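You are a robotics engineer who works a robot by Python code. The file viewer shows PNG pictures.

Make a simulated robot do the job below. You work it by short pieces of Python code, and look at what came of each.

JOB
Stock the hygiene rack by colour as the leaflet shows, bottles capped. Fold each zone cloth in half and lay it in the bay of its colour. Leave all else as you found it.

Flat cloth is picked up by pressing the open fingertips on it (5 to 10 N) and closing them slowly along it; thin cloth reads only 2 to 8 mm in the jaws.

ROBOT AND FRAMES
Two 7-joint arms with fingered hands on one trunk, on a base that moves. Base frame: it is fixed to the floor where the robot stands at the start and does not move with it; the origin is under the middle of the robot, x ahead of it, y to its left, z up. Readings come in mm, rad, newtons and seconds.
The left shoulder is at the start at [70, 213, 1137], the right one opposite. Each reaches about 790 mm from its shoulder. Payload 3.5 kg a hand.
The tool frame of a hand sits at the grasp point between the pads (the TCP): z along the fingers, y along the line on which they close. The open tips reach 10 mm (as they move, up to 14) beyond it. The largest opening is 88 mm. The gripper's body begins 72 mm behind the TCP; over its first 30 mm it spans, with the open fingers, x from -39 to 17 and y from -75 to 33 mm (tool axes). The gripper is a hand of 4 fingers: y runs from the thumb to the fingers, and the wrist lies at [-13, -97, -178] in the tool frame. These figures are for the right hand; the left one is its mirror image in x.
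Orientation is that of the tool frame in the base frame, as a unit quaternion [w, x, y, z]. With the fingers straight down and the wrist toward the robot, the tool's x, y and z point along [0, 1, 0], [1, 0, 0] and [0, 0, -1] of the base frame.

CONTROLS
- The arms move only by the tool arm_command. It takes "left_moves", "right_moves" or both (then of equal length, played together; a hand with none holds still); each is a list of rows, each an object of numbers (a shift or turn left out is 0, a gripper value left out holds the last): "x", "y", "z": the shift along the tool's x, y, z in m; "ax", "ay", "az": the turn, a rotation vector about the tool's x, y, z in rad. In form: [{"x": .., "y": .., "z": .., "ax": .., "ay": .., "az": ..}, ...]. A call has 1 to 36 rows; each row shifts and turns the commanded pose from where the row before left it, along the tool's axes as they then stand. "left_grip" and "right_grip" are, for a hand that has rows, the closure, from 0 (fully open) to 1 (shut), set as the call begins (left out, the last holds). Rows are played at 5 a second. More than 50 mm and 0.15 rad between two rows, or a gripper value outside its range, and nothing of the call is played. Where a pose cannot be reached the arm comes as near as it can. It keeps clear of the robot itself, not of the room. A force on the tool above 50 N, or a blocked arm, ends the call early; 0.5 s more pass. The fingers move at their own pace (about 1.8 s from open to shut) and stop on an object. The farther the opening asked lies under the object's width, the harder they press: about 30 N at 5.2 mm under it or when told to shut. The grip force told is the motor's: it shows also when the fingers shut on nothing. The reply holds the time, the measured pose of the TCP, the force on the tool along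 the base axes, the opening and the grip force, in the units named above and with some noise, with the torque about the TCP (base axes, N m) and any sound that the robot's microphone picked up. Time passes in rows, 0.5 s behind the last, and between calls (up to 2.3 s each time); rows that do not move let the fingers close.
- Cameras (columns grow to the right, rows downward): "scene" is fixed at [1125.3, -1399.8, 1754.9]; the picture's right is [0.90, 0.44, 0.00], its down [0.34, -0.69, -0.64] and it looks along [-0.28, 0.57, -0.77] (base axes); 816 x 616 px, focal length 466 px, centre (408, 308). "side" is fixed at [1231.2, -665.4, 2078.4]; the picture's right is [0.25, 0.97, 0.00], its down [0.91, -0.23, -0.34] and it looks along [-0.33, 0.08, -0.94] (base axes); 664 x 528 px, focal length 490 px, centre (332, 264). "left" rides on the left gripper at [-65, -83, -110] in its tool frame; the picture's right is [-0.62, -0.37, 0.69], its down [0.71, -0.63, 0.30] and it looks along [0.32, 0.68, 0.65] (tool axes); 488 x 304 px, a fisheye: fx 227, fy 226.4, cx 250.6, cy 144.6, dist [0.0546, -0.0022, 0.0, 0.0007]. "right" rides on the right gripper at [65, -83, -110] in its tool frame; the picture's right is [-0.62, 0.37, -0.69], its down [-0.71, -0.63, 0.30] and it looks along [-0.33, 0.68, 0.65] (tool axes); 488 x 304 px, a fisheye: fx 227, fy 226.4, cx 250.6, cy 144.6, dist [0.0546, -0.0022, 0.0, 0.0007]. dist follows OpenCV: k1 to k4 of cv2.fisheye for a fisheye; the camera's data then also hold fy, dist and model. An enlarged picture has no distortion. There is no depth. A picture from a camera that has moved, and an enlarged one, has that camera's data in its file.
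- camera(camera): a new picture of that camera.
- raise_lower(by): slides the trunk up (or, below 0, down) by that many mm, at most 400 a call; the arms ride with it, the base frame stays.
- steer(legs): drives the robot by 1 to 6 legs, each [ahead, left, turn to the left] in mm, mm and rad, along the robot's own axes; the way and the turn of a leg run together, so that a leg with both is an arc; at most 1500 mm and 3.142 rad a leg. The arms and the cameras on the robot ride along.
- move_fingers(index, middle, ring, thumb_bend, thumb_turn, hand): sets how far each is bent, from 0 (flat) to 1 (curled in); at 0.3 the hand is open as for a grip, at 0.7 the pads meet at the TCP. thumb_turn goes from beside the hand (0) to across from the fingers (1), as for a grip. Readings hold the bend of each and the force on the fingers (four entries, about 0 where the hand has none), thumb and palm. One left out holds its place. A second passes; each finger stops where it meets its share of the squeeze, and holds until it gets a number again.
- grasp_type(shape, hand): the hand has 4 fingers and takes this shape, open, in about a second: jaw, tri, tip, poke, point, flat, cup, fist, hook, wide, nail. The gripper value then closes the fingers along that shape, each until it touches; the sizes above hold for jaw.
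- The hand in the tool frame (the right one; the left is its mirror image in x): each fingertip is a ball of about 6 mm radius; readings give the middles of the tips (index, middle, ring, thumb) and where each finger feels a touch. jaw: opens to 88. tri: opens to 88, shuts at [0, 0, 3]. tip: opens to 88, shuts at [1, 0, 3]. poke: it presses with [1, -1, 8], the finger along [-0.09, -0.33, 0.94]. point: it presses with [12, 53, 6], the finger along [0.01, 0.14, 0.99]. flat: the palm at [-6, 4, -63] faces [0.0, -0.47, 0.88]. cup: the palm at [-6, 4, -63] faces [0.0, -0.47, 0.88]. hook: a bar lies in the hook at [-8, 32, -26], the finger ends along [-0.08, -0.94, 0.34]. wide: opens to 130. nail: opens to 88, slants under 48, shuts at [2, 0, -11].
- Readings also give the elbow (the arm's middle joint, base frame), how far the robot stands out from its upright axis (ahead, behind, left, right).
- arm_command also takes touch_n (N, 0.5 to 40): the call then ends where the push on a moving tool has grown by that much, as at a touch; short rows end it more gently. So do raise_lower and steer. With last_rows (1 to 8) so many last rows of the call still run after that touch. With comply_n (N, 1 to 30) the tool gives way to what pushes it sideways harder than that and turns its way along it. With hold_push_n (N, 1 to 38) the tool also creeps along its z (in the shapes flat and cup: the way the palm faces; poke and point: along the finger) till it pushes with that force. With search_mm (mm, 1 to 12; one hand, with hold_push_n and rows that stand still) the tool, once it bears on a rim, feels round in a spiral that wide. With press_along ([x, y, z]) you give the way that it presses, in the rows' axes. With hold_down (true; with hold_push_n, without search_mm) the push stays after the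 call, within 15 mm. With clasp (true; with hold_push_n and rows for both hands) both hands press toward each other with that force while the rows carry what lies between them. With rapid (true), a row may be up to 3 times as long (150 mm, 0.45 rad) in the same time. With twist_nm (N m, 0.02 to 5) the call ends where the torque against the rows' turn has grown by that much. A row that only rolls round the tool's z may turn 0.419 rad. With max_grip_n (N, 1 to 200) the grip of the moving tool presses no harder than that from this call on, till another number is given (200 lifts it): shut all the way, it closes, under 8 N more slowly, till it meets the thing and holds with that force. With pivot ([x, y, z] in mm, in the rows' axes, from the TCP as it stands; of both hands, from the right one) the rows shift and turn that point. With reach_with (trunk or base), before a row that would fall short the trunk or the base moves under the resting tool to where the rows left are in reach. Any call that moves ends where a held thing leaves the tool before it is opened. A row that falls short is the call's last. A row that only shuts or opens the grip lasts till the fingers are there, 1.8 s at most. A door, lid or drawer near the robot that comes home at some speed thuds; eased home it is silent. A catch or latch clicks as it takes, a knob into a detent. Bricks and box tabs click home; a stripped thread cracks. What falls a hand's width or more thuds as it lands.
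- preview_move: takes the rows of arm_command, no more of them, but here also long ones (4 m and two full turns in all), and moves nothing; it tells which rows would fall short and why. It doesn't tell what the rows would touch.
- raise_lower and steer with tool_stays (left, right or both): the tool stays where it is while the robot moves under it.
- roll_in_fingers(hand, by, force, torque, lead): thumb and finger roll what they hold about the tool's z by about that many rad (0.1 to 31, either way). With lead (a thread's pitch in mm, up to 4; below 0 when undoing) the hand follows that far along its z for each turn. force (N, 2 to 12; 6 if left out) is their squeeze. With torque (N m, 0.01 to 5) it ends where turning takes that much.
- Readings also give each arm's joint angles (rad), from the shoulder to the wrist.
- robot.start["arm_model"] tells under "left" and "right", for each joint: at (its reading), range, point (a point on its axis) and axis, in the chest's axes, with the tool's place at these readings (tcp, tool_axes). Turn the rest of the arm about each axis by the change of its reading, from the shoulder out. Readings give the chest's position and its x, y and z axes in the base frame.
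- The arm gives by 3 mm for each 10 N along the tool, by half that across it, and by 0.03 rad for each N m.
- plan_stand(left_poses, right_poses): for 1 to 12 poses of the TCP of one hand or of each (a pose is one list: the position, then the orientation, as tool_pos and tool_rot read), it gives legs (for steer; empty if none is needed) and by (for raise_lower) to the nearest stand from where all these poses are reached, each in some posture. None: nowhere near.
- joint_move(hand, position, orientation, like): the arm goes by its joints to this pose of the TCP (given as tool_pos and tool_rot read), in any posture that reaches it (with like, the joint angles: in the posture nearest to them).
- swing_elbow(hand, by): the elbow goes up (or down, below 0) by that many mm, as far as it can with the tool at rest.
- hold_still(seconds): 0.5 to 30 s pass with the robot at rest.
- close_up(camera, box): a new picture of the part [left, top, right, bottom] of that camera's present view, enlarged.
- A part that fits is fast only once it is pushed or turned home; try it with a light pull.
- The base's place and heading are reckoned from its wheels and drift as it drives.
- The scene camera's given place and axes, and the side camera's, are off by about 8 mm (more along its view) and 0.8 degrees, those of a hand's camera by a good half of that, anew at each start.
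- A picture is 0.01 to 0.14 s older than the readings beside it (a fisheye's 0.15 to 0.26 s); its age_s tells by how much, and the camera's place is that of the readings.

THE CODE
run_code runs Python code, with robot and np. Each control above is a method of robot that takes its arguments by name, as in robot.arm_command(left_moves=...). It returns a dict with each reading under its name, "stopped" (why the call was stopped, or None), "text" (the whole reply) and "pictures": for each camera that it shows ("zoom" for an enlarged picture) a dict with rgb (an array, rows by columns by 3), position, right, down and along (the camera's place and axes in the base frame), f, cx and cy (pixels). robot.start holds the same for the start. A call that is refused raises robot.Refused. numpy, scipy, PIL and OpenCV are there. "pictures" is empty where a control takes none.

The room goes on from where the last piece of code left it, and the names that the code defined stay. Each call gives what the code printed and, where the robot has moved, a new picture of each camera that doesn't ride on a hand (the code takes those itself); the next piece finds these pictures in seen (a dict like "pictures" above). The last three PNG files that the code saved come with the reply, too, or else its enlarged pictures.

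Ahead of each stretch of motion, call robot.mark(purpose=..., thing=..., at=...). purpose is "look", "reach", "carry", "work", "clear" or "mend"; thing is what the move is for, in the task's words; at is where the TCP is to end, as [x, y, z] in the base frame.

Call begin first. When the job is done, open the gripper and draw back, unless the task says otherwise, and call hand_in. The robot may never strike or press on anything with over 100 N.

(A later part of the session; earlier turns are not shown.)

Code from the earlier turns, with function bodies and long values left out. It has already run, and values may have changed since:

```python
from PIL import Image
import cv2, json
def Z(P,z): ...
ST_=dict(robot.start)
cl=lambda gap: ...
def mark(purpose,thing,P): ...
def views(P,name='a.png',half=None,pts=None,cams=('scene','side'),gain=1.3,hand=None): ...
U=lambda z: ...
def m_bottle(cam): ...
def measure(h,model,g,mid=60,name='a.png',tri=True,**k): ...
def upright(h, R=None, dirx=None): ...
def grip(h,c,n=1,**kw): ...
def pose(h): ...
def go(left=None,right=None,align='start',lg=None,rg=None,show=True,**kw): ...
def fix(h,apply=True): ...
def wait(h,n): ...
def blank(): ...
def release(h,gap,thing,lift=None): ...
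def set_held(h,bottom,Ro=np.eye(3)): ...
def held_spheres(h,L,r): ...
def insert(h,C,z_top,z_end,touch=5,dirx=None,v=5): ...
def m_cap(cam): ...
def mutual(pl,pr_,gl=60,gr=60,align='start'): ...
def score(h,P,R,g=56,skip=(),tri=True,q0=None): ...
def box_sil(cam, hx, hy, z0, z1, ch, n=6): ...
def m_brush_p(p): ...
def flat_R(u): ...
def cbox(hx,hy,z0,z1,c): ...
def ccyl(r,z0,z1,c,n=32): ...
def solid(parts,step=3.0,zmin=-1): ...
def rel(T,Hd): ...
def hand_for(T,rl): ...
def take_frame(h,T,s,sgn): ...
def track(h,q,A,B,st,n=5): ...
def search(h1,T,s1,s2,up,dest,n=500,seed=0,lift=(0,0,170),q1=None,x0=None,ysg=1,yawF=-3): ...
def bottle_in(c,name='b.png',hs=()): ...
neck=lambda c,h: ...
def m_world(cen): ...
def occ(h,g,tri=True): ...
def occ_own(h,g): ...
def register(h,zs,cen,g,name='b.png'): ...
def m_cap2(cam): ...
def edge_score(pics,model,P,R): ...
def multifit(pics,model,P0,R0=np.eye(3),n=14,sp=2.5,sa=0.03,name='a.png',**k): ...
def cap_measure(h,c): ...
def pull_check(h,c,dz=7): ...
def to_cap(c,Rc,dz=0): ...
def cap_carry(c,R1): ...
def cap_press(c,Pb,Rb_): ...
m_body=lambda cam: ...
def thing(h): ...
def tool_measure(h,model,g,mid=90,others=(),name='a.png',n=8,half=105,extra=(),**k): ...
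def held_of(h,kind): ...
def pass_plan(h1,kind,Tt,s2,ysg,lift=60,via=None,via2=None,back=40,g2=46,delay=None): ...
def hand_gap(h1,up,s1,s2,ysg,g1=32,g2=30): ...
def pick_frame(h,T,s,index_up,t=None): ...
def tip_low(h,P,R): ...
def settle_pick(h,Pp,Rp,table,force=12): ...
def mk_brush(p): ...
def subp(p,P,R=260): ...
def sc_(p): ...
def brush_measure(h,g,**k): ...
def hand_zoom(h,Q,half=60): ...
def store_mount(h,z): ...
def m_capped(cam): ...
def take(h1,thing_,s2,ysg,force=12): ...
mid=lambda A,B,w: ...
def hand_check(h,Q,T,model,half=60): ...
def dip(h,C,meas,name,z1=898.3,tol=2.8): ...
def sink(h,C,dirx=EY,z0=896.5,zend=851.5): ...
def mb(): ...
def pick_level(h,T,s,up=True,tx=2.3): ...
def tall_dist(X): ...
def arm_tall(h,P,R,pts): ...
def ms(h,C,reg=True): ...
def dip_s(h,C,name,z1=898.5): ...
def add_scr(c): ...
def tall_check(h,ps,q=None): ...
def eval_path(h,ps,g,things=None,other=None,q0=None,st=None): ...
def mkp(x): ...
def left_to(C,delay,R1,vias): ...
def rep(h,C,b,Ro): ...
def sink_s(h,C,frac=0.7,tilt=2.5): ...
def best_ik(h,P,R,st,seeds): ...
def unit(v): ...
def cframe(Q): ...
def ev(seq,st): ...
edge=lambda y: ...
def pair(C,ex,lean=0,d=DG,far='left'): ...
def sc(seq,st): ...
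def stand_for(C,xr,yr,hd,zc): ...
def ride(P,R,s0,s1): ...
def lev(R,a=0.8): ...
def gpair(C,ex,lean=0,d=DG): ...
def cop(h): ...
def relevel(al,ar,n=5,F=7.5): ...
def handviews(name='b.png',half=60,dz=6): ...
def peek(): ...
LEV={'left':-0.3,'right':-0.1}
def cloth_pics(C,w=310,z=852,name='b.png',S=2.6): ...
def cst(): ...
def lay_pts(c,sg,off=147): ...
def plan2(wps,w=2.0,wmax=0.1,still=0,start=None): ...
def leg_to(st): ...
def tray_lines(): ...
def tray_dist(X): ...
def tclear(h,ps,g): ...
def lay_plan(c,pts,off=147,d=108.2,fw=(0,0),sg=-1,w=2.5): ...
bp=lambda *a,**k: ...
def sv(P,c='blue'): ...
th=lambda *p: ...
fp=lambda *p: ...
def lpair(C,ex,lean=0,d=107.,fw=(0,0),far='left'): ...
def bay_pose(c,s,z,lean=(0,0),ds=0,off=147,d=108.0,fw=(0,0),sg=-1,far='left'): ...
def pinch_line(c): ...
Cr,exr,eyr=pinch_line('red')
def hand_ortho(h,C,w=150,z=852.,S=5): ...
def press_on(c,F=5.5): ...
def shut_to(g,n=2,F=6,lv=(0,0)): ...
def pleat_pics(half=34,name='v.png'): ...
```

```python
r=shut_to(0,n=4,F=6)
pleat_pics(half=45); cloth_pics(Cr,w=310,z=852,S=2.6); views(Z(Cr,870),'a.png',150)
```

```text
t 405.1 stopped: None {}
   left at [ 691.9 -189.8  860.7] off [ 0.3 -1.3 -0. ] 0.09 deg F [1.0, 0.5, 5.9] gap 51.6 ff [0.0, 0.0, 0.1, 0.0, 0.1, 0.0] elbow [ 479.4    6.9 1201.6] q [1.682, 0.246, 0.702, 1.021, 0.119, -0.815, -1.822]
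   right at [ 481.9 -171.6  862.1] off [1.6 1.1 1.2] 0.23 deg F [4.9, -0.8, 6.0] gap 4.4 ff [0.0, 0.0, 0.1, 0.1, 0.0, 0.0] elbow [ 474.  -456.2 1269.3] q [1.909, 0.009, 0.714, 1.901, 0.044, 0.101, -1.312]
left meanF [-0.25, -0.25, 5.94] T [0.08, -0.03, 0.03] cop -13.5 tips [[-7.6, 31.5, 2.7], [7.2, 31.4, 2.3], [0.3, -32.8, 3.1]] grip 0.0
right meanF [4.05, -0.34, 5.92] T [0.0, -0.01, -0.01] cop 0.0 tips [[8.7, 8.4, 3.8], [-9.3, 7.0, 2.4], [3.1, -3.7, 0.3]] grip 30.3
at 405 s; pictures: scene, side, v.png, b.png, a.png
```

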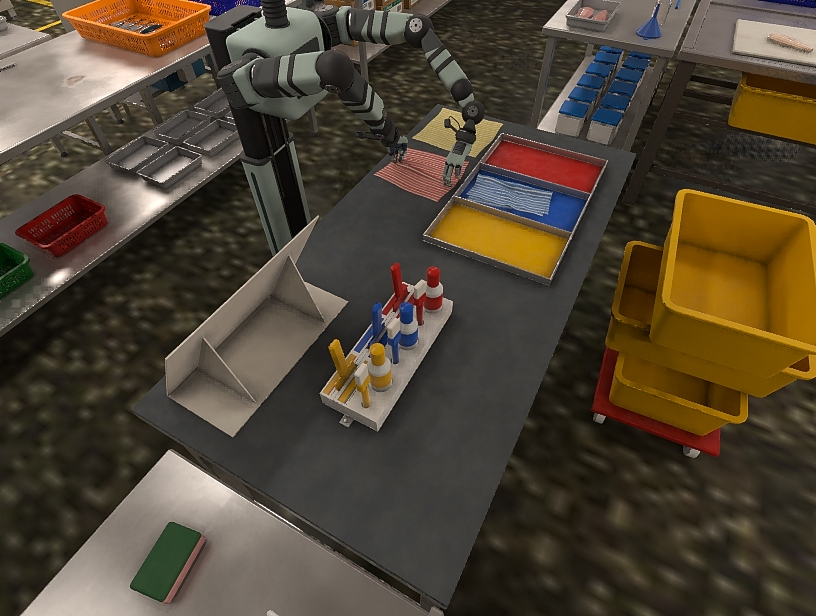

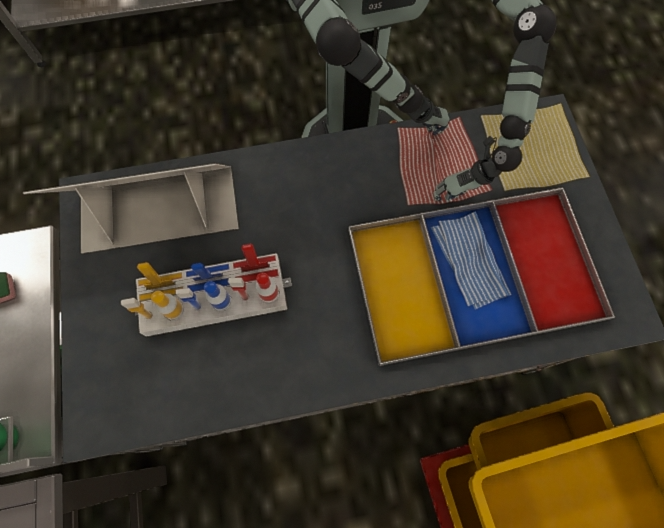

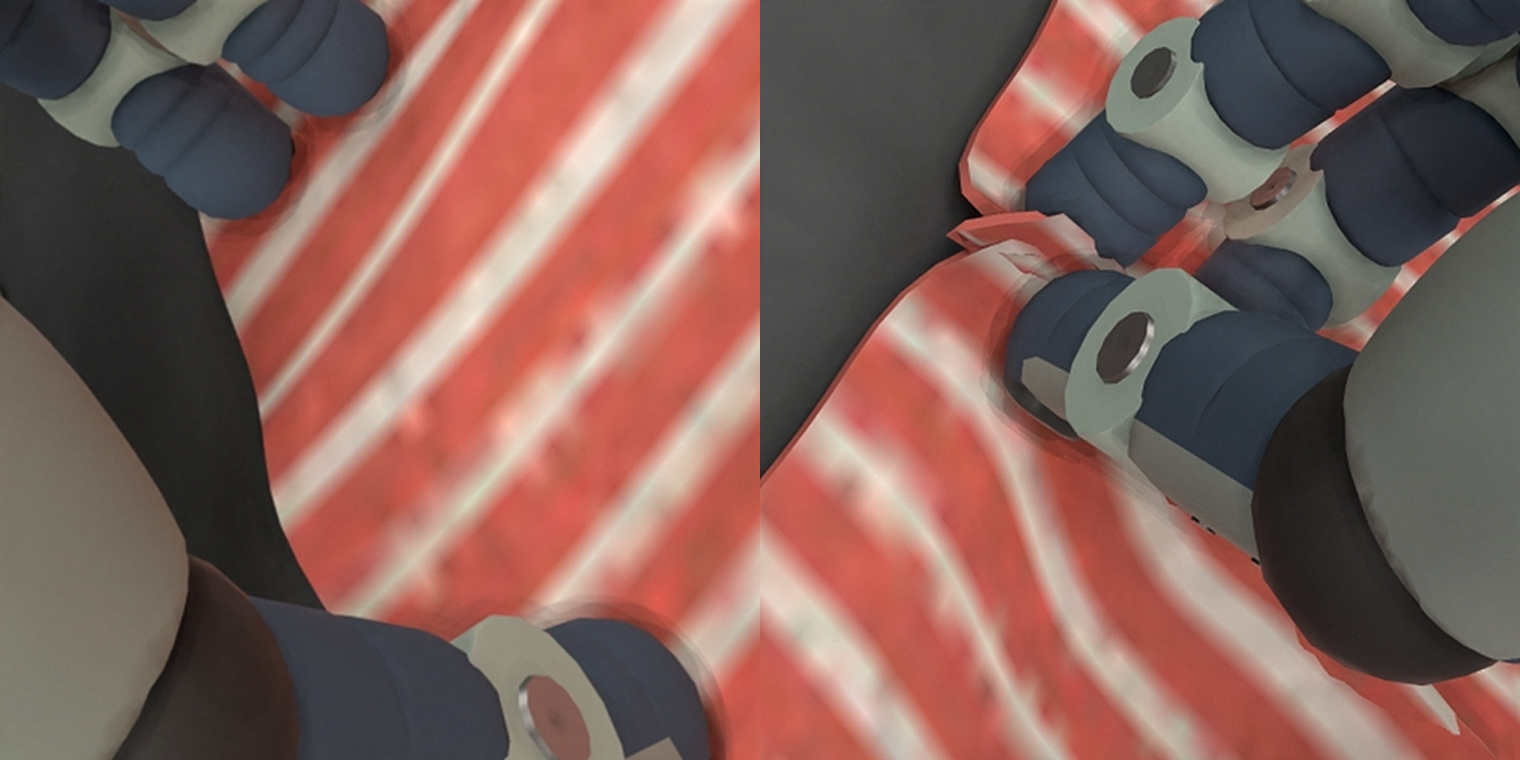

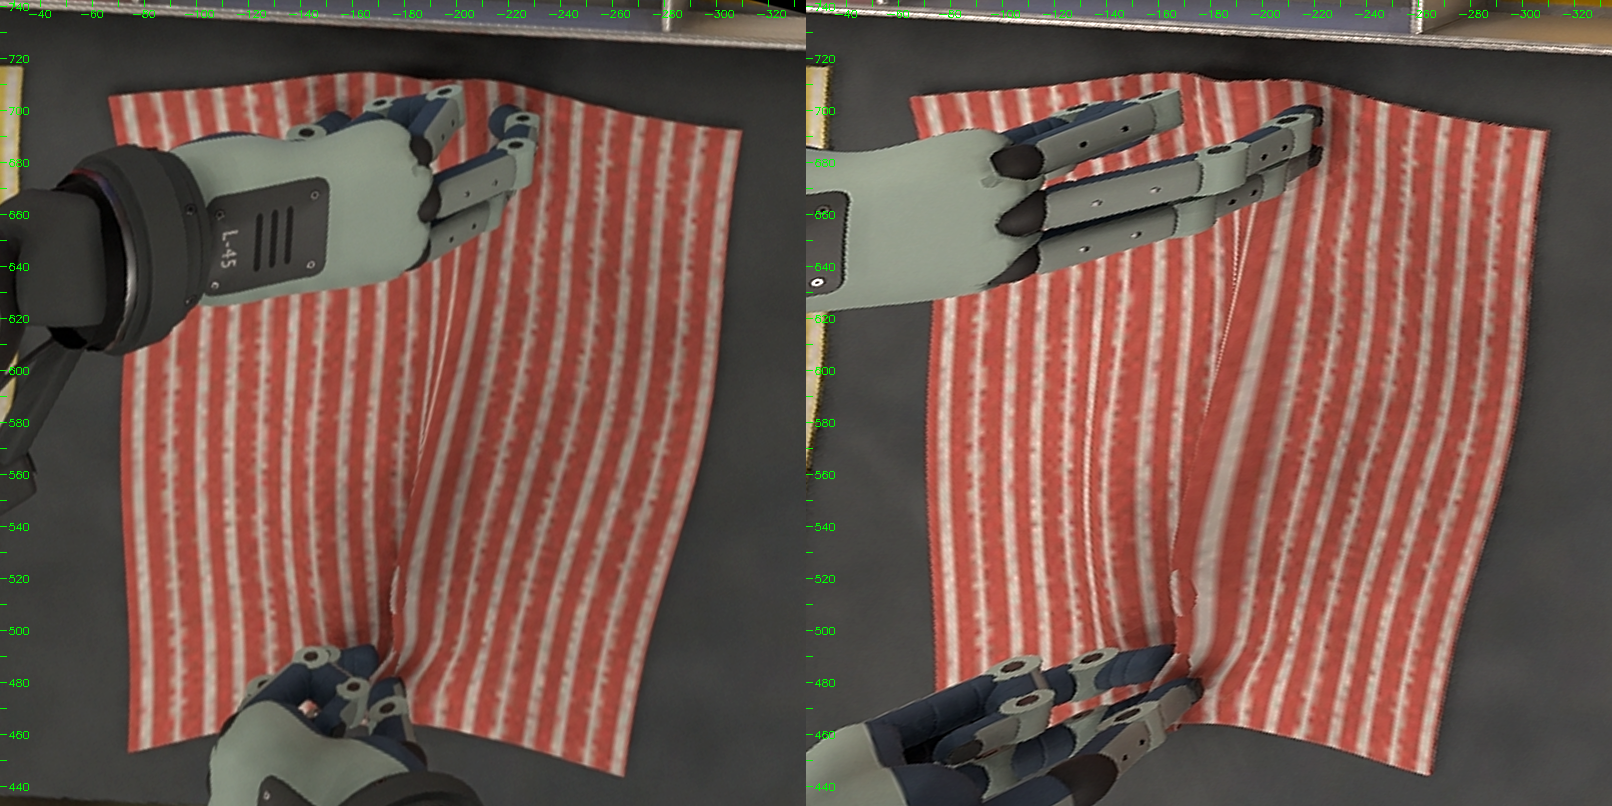

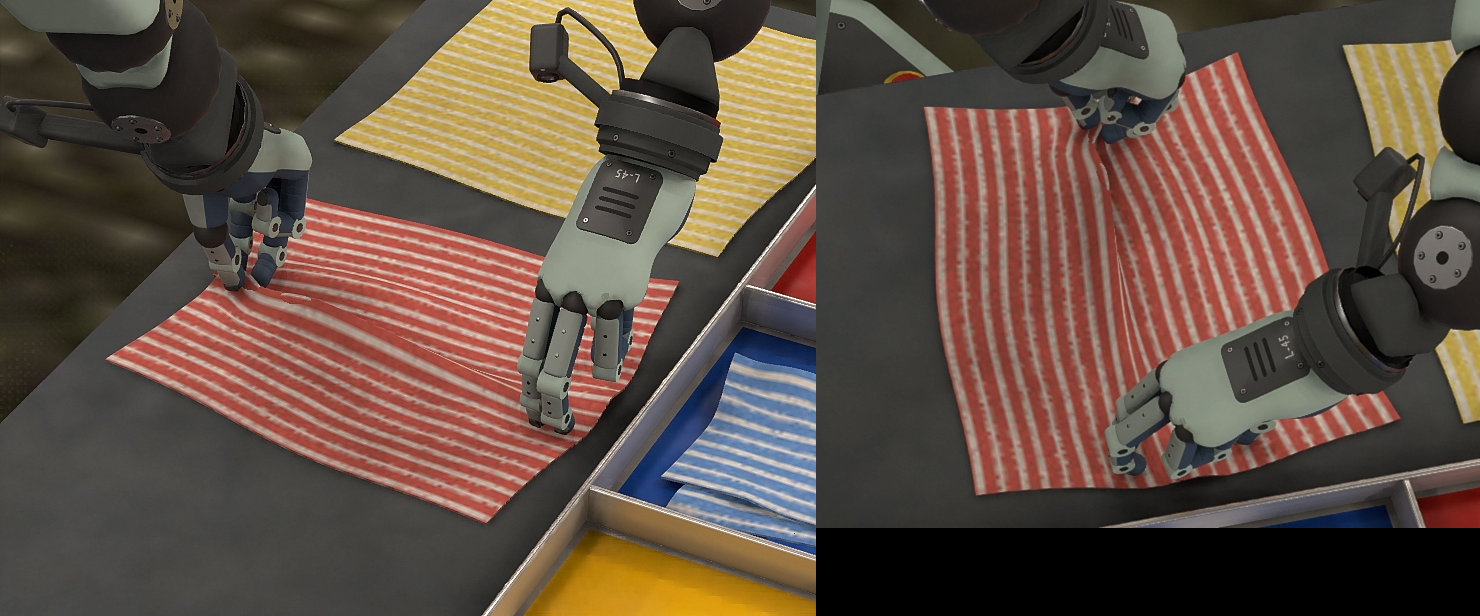

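```python
r=go(left=wait('left',4),lg=1,hold_push_n=6); cst()
pleat_pics(half=45); cloth_pics(Cr,w=310,z=852,S=2.6); views(Z(Cr,870),'a.png',150)
```

```text
t 406.4 stopped: None {}
   left at [ 691.4 -189.   860.9] off [-0.4  0.9  0.2] 0.27 deg F [-1.5, 1.1, 6.5] gap 49.7 ff [0.0, 0.0, 0.0, 0.0, 0.0, 0.0] elbow [ 481.5    5.1 1202. ] q [1.677, 0.248, 0.703, 1.016, 0.115, -0.819, -1.824]
left meanF [-0.31, 0.09, 5.76] T [-0.03, -0.03, 0.02] cop 5.2 tips [[-7.6, 31.5, 2.7], [7.2, 31.4, 2.3], [-0.5, -33.5, 1.9]] grip 0.1
right meanF [4.12, -0.83, 6.02] T [-0.06, 0.01, 0.02] cop -10.0 tips [[8.7, 8.4, 3.8], [-9.3, 7.0, 2.4], [3.1, -3.7, 0.3]] grip 30.0
at 406 s; pictures: scene, side, v.png, b.png, a.png
```

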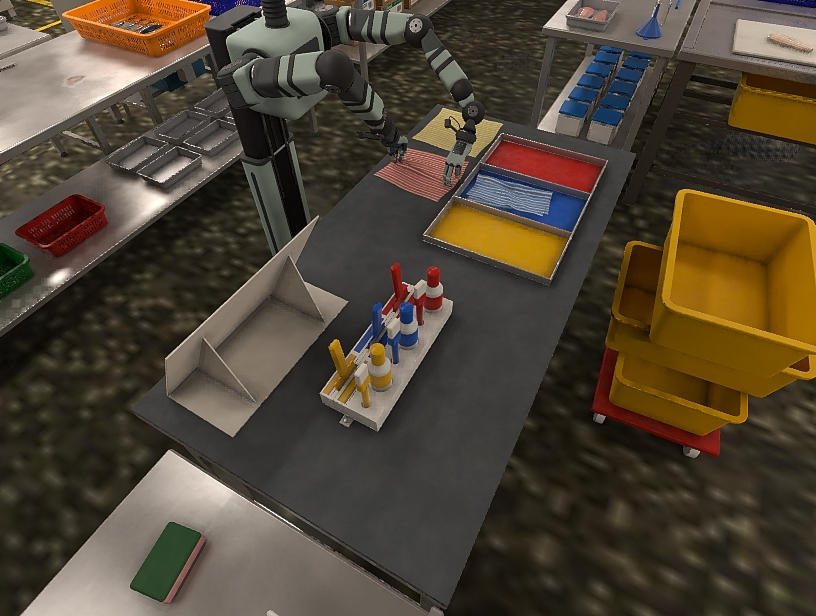

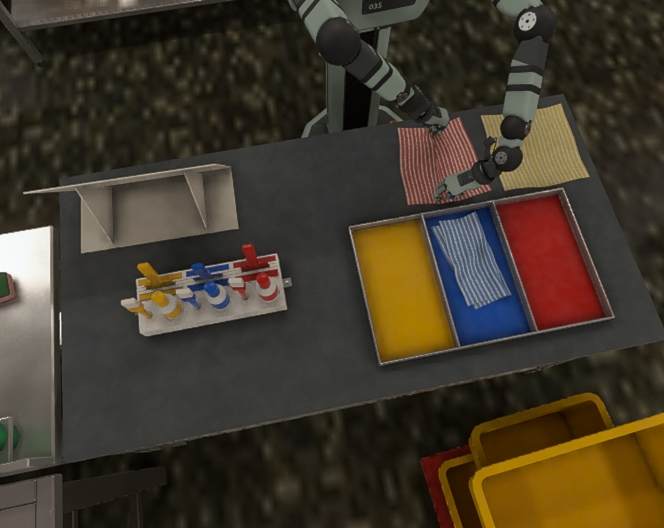

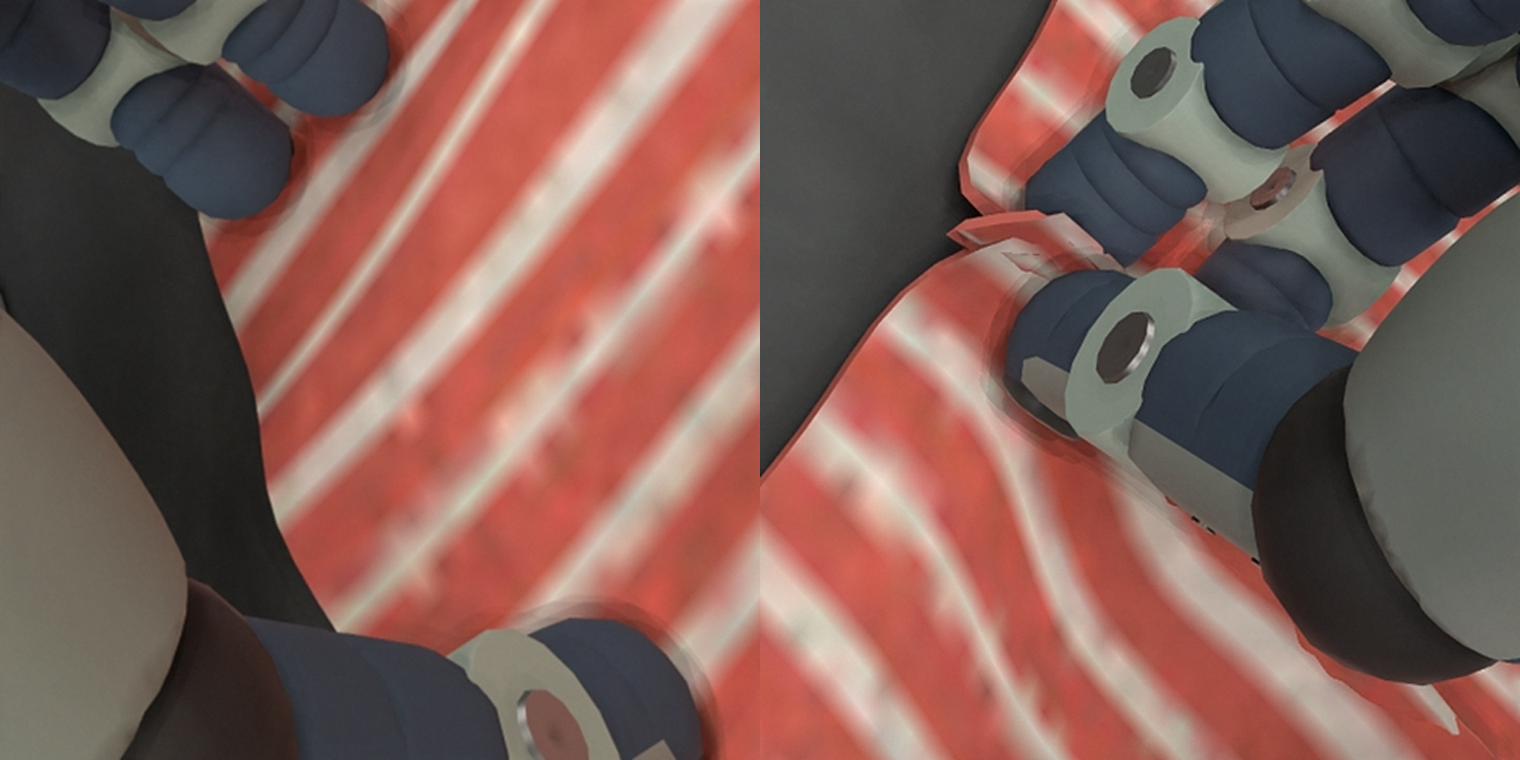

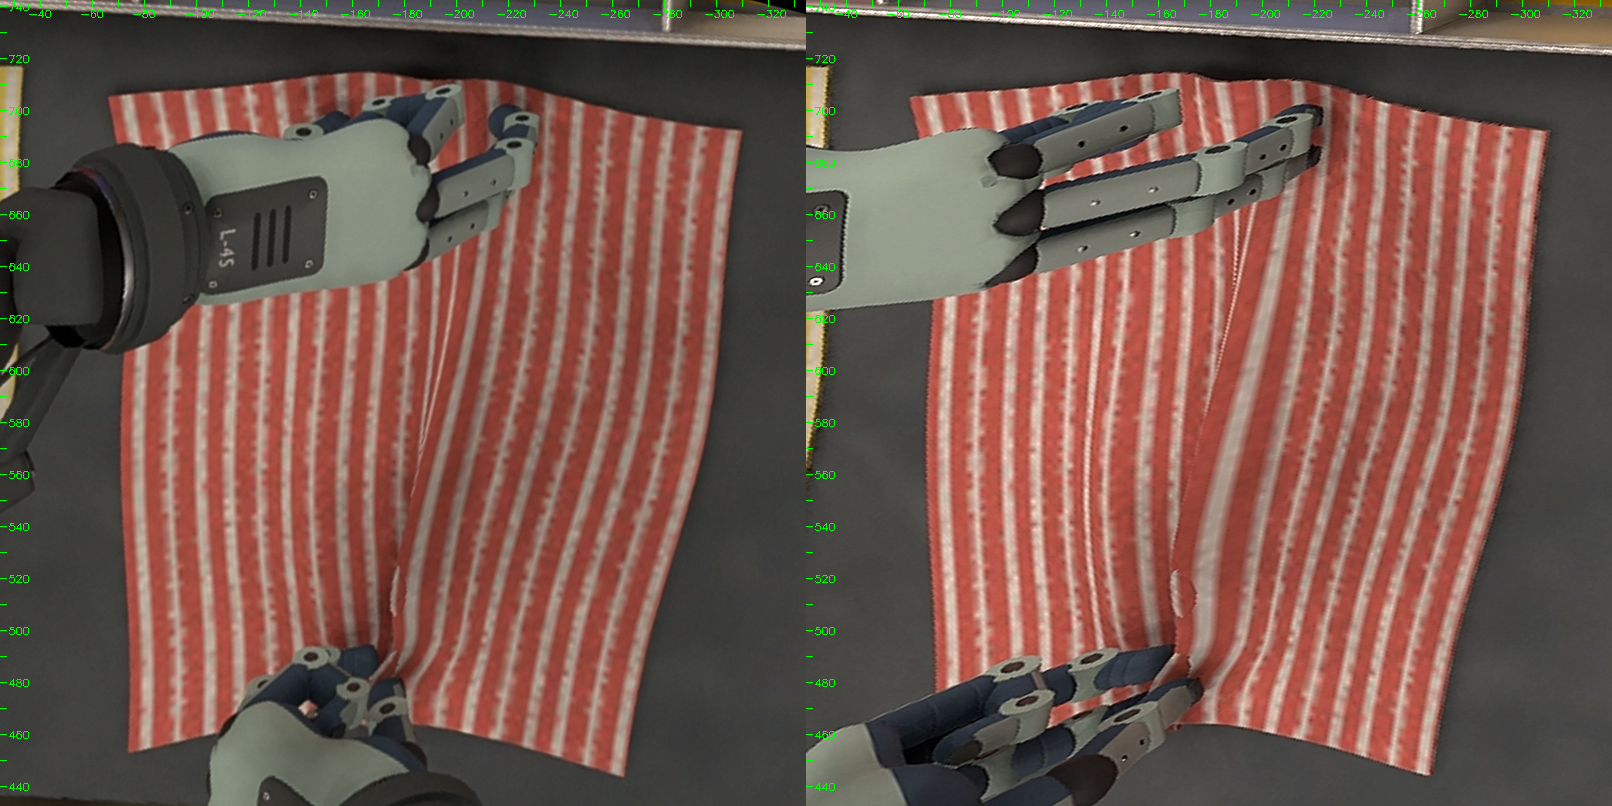

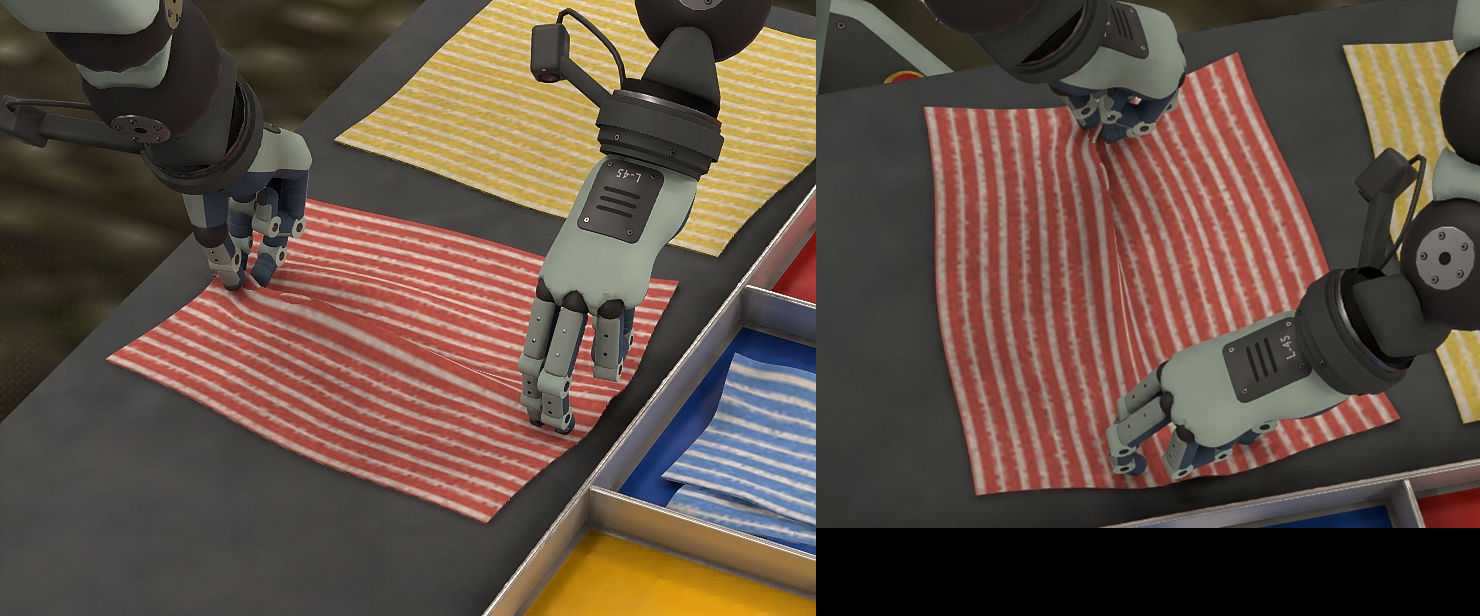

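```python
r=go(left=wait('left',3),lg=cl(30),hold_push_n=6); cst(); print(r['text'][-300:])
pleat_pics(half=45); cloth_pics(Cr,w=310,z=852,S=2.6); views(Z(Cr,870),'a.png',150)
```

```text
t 412.0 stopped: None {}
   left at [ 691.3 -189.3  860.9] off [-0.1 -0.4 -0. ] 0.25 deg F [0.0, -1.5, 4.8] gap 49.7 ff [0.0, 0.0, 0.0, 0.0, 0.0, 0.0] elbow [ 481.5    5.1 1202. ] q [1.681, 0.248, 0.702, 1.023, 0.117, -0.815, -1.822]
left meanF [-0.79, -1.61, 5.13] T [0.04, 0.0, 0.02] cop -7.8 tips [[-7.6, 31.5, 2.7], [7.6, 31.4, 2.7], [-0.1, -31.2, 2.4]] grip 0.1
right meanF [4.26, -0.04, 5.89] T [-0.01, -0.02, 0.01] cop -1.7 tips [[8.7, 8.4, 3.8], [-9.3, 7.0, 2.4], [3.1, -3.1, 0.1]] grip 29.9
 turn about the tool's z of: [0.524, -2.618]
trunk travel left (down, up): [-754.0, 86.0]
robot x, y, heading: [110.5, -261.5, -0.005]
stands out: [638.0, 265.0, 343.0, 278.0]
chest position: [116.2, -261.9, 1189.3]
chest axes: [[1.0, -0.0045, -0.0033], [0.0045, 1.0, 0.0001], [0.0033, -0.0001, 1.0]]
at 412 s; pictures: scene, side, v.png, b.png, a.png
```

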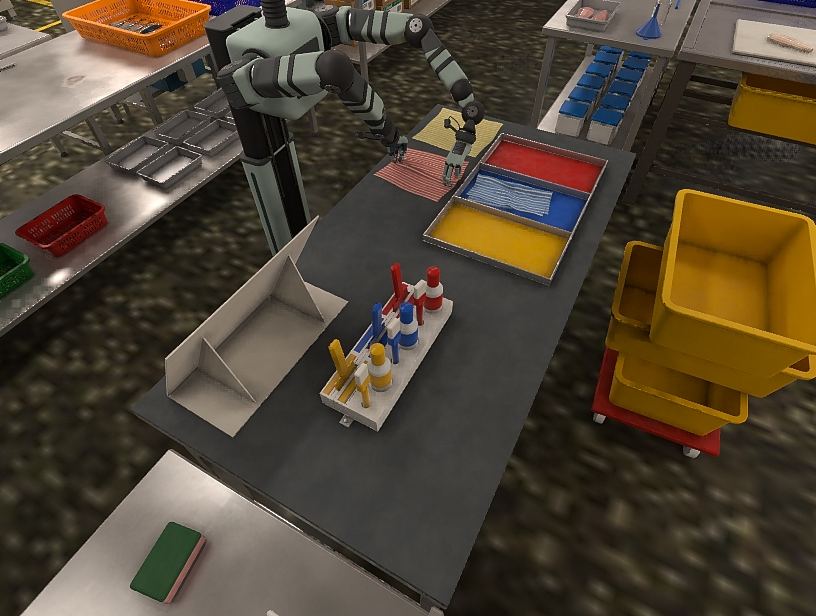

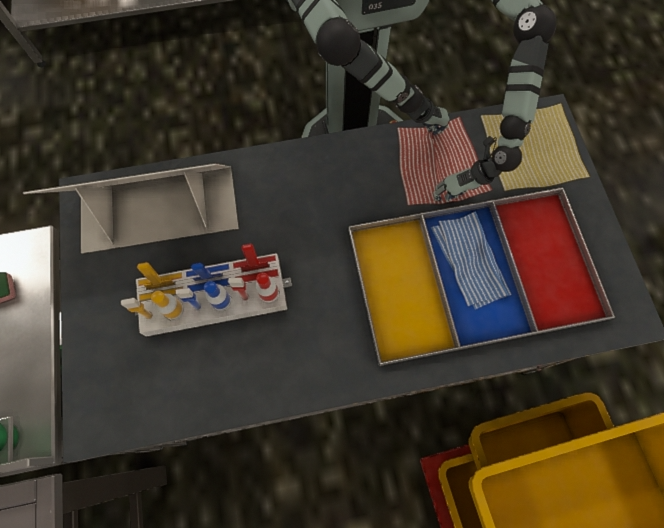

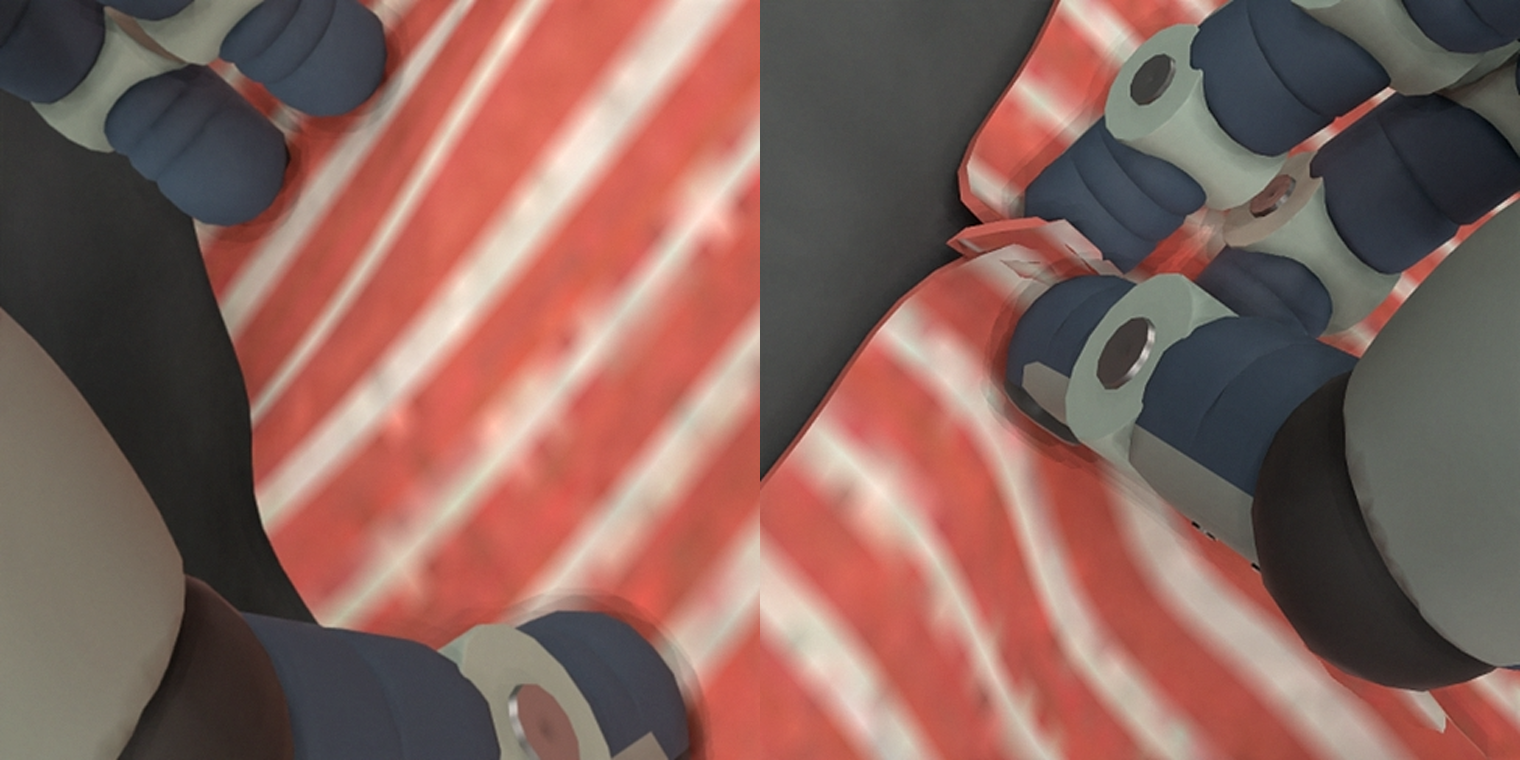

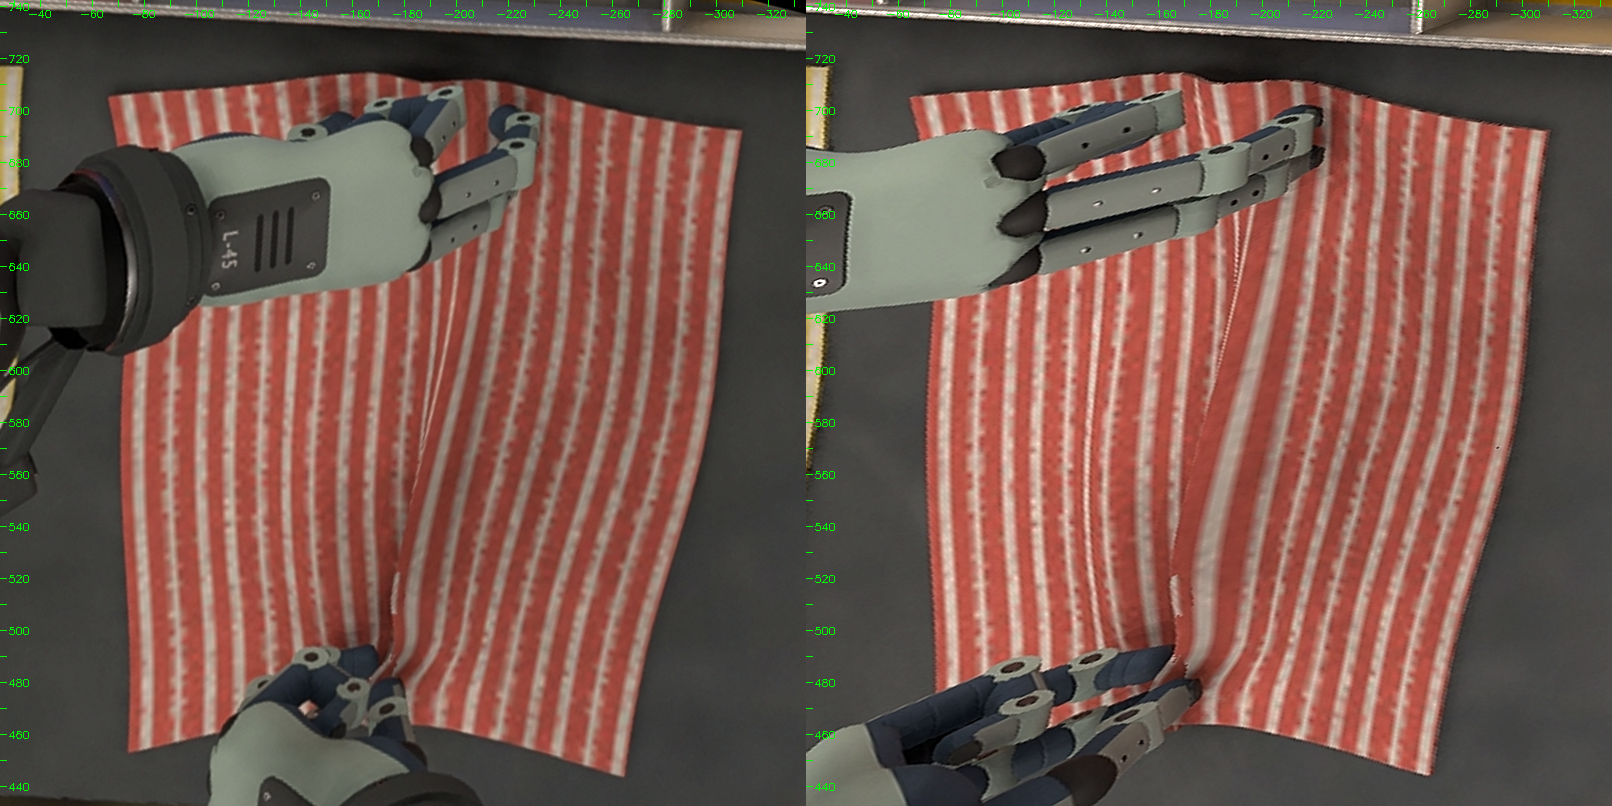

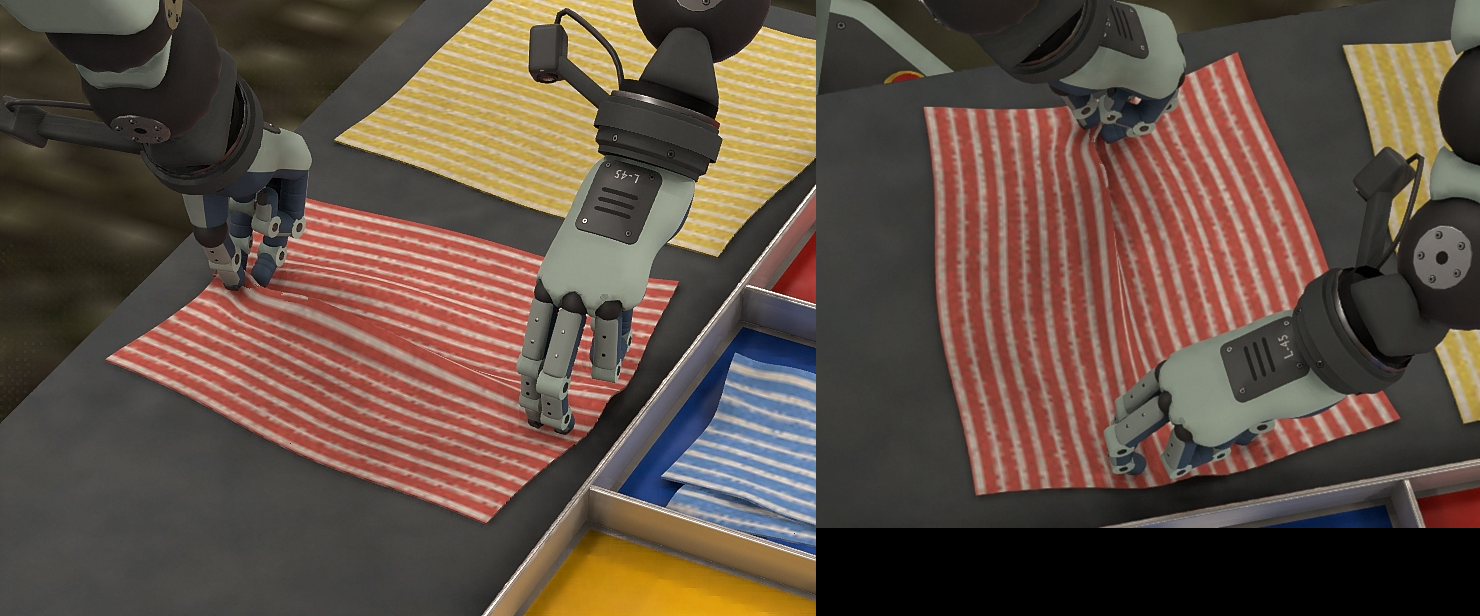

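```python
import inspect
pleat_pics(45)
cst()
for k in ST_:
    if k.startswith('left'): print(k, ST_[k])
print(LEV, pose('left'), pose('right'))
print(ST_['text'][:3000])
```

```text
left meanF [-0.79, -1.61, 5.13] T [0.04, 0.0, 0.02] cop -7.8 tips [[-7.6, 31.5, 2.7], [7.6, 31.4, 2.7], [-0.1, -31.2, 2.4]] grip 0.1
right meanF [4.26, -0.04, 5.89] T [-0.01, -0.02, 0.01] cop -1.7 tips [[8.7, 8.4, 3.8], [-9.3, 7.0, 2.4], [3.1, -3.1, 0.1]] grip 29.9
left_tool_pos [687.1, -191.2, 861.0]
left_tool_rot [0.004, 0.999, -0.033, 0.001]
left_ft_force [0.0, -1.5, 4.8]
left_ft_torque [0.04, 0.0, 0.02]
left_finger_gap 49.7
left_grip_force 0.1
left_shape tri
left_bend [0.47, 0.48, 0.95, 0.49, 1.0]
left_finger forces [0.0, 0.0, 0.0, 0.0, 0.0, 0.0]
left_fingertips [[-7.6, 31.5, 2.7], [7.6, 31.4, 2.7], [20.3, -5.5, -47.4], [-0.1, -31.2, 2.4]]
left_joint angles [1.681, 0.248, 0.702, 1.023, 0.117, -0.815, -1.822]
left_elbow [476.5, 3.3, 1201.2]
left joints allow a turn about the tool's z of [0.524, -2.618]
left_mean force [-0.79, -1.61, 5.13]
left_touch [[-6.9, 4.8, 2.5], [8.2, 5.2, 3.3], None, [-0.1, -9.4, 2.1]]
{'left': -0.6, 'right': -0.4} (array([ 691.3, -189.3,  860.9]), array([[ 1. , -0.1,  0. ],
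       [-0.1, -1. , -0. ],
       [ 0. ,  0. , -1. ]])) (array([ 481.8, -171.7,  862.3]), array([[-1. ,  0.1,  0. ],
       [ 0.1,  1. ,  0. ],
       [-0. ,  0. , -1. ]]))
time: 412.0
left_tool_pos: [687.1, -191.2, 861.0]
left_tool_rot: [0.004, 0.999, -0.033, 0.001]
left_ft_force: [0.0, -1.5, 4.8]
left_mean force: [-0.79, -1.61, 5.13]
left_ft_torque: [0.04, 0.0, 0.02]
left_finger_gap: 49.7
left_grip_force: 0.1
left_shape: tri
left_bend: [0.47, 0.48, 0.95, 0.49, 1.0]
left_finger forces: [0.0, 0.0, 0.0, 0.0, 0.0, 0.0]
left_fingertips: [[-7.6, 31.5, 2.7], [7.6, 31.4, 2.7], [20.3, -5.5, -47.4], [-0.1, -31.2, 2.4]]
left_joint angles: [1.681, 0.248, 0.702, 1.023, 0.117, -0.815, -1.822]
left_elbow: [476.5, 3.3, 1201.2]
right_tool_pos: [477.3, -173.7, 861.5]
right_tool_rot: [0.003, 0.032, 0.999, 0.003]
right_ft_force: [4.3, -0.1, 4.9]
right_mean force: [4.26, -0.04, 5.89]
right_ft_torque: [-0.01, -0.02, 0.01]
right_finger_gap: 4.3
right_grip_force: 29.9
right_shape: tri
right_bend: [0.68, 0.7, 1.0, 0.68, 1.0]
right_finger forces: [0.0, 0.1, 0.1, 0.0, 0.1, 0.0]
right_fingertips: [[8.7, 8.4, 3.8], [-9.3, 7.0, 2.4], [-21.5, -3.8, -54.8], [3.1, -3.1, 0.1]]
right_joint angles: [1.909, 0.009, 0.714, 1.901, 0.044, 0.101, -1.312]
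right_elbow: [468.5, -458.0, 1268.5]
left joints allow a turn about the tool's z of: [0.524, -2.618]
trunk travel left (down, up): [-754.0, 86.0]
robot x, y, heading: [110.5, -261.5, -0.005]
stands out: [638.0, 265.0, 343.0, 278.0]
chest position: [116.2, -261.9, 1189.3]
chest axes: [[1.0, -0.0045, -0.0033], [0.0045, 1.0, 0.0001], [0.0033, -0.0001, 1.0]]
at 412 s; pictures: v.png
```

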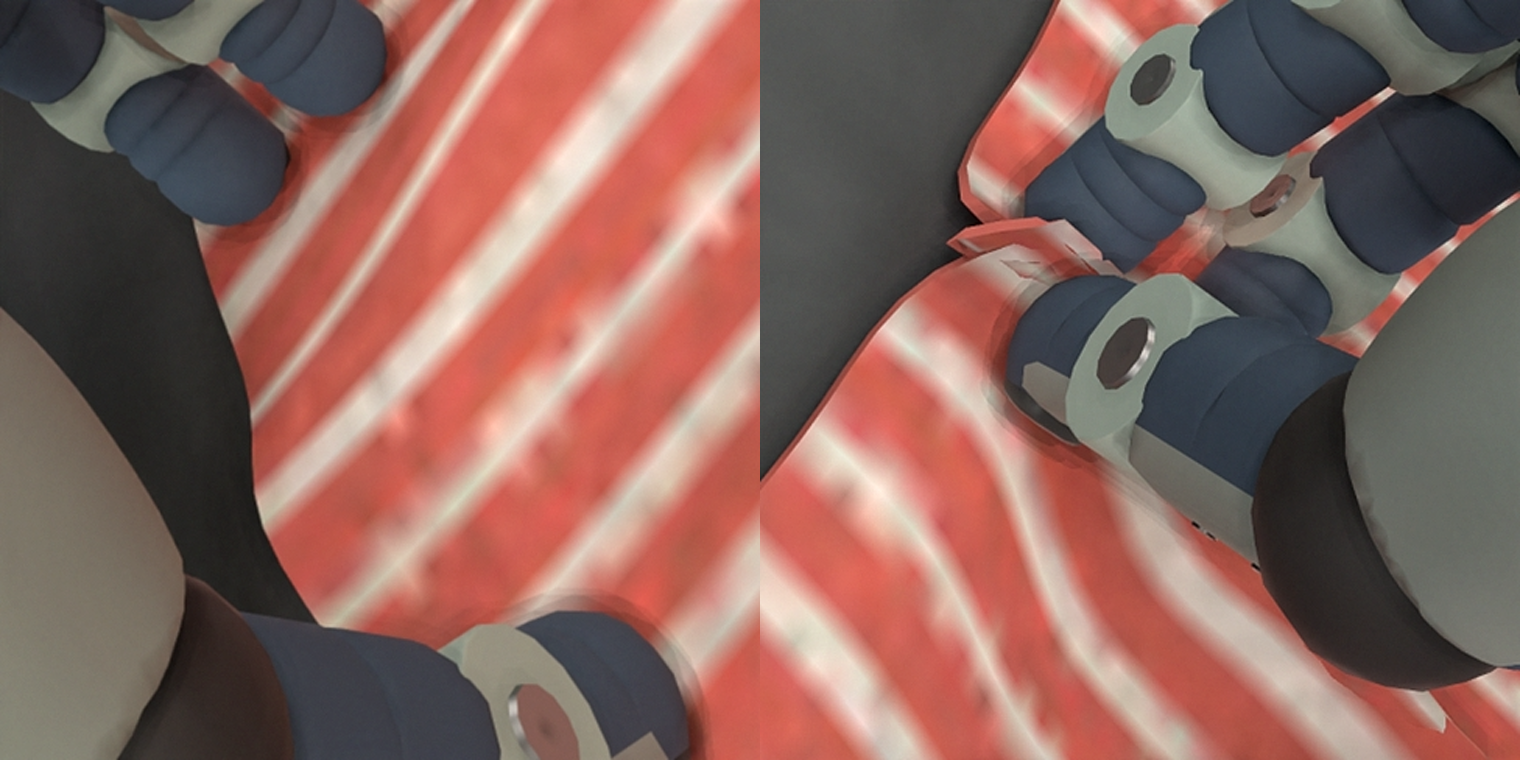

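```python
mark('mend','red cloth',pose('left')[0])
r=go(left=wait('left',4),lg=1.0); cst(); print(r['text'][:400]); pleat_pics(45)
```

```text
t 417.8 stopped: None {}
   left at [ 691.4 -189.2  861. ] off [0.2 0.3 0.4] 0.12 deg F [-0.4, -0.3, 7.6] gap 50.3 ff [0.1, 0.0, 0.0, 0.0, 0.0, 0.0] elbow [ 481.5    5.1 1202. ] q [1.681, 0.246, 0.702, 1.019, 0.115, -0.817, -1.822]
left meanF [-0.41, -0.73, 7.28] T [0.06, -0.02, -0.09] cop -8.2 tips [[-6.9, 30.0, 2.8], [7.4, 30.7, 3.3], [-0.1, -33.0, 2.6]] grip 0.2
right meanF [4.3, -0.49, 6.14] T [0.02, 0.0, -0.02] cop 3.3 tips [[8.7, 8.4, 3.8], [-9.3, 7.0, 2.4], [3.1, -3.1, 0.1]] grip 29.8
time: 417.8
left_tool_pos: [687.4, -190.9, 861.4]
left_tool_rot: [0.004, 0.999, -0.033, 0.002]
left_ft_force: [-0.4, -0.3, 7.6]
left_mean force: [-0.41, -0.73, 7.28]
left_ft_torque: [0.06, -0.02, -0.09]
left_finger_gap: 50.3
left_grip_force: 0.2
left_shape: tri
left_bend: [0.48, 0.47, 0.95, 0.47, 1.0]
left_finger forces: [0.1, 0.0, 0.0, 0.0, 0.0, 0.0]
left_fingertips: [[-6.9, 30.0, 2.8], [7.4, 30.
at 418 s; pictures: scene, side, v.png
```

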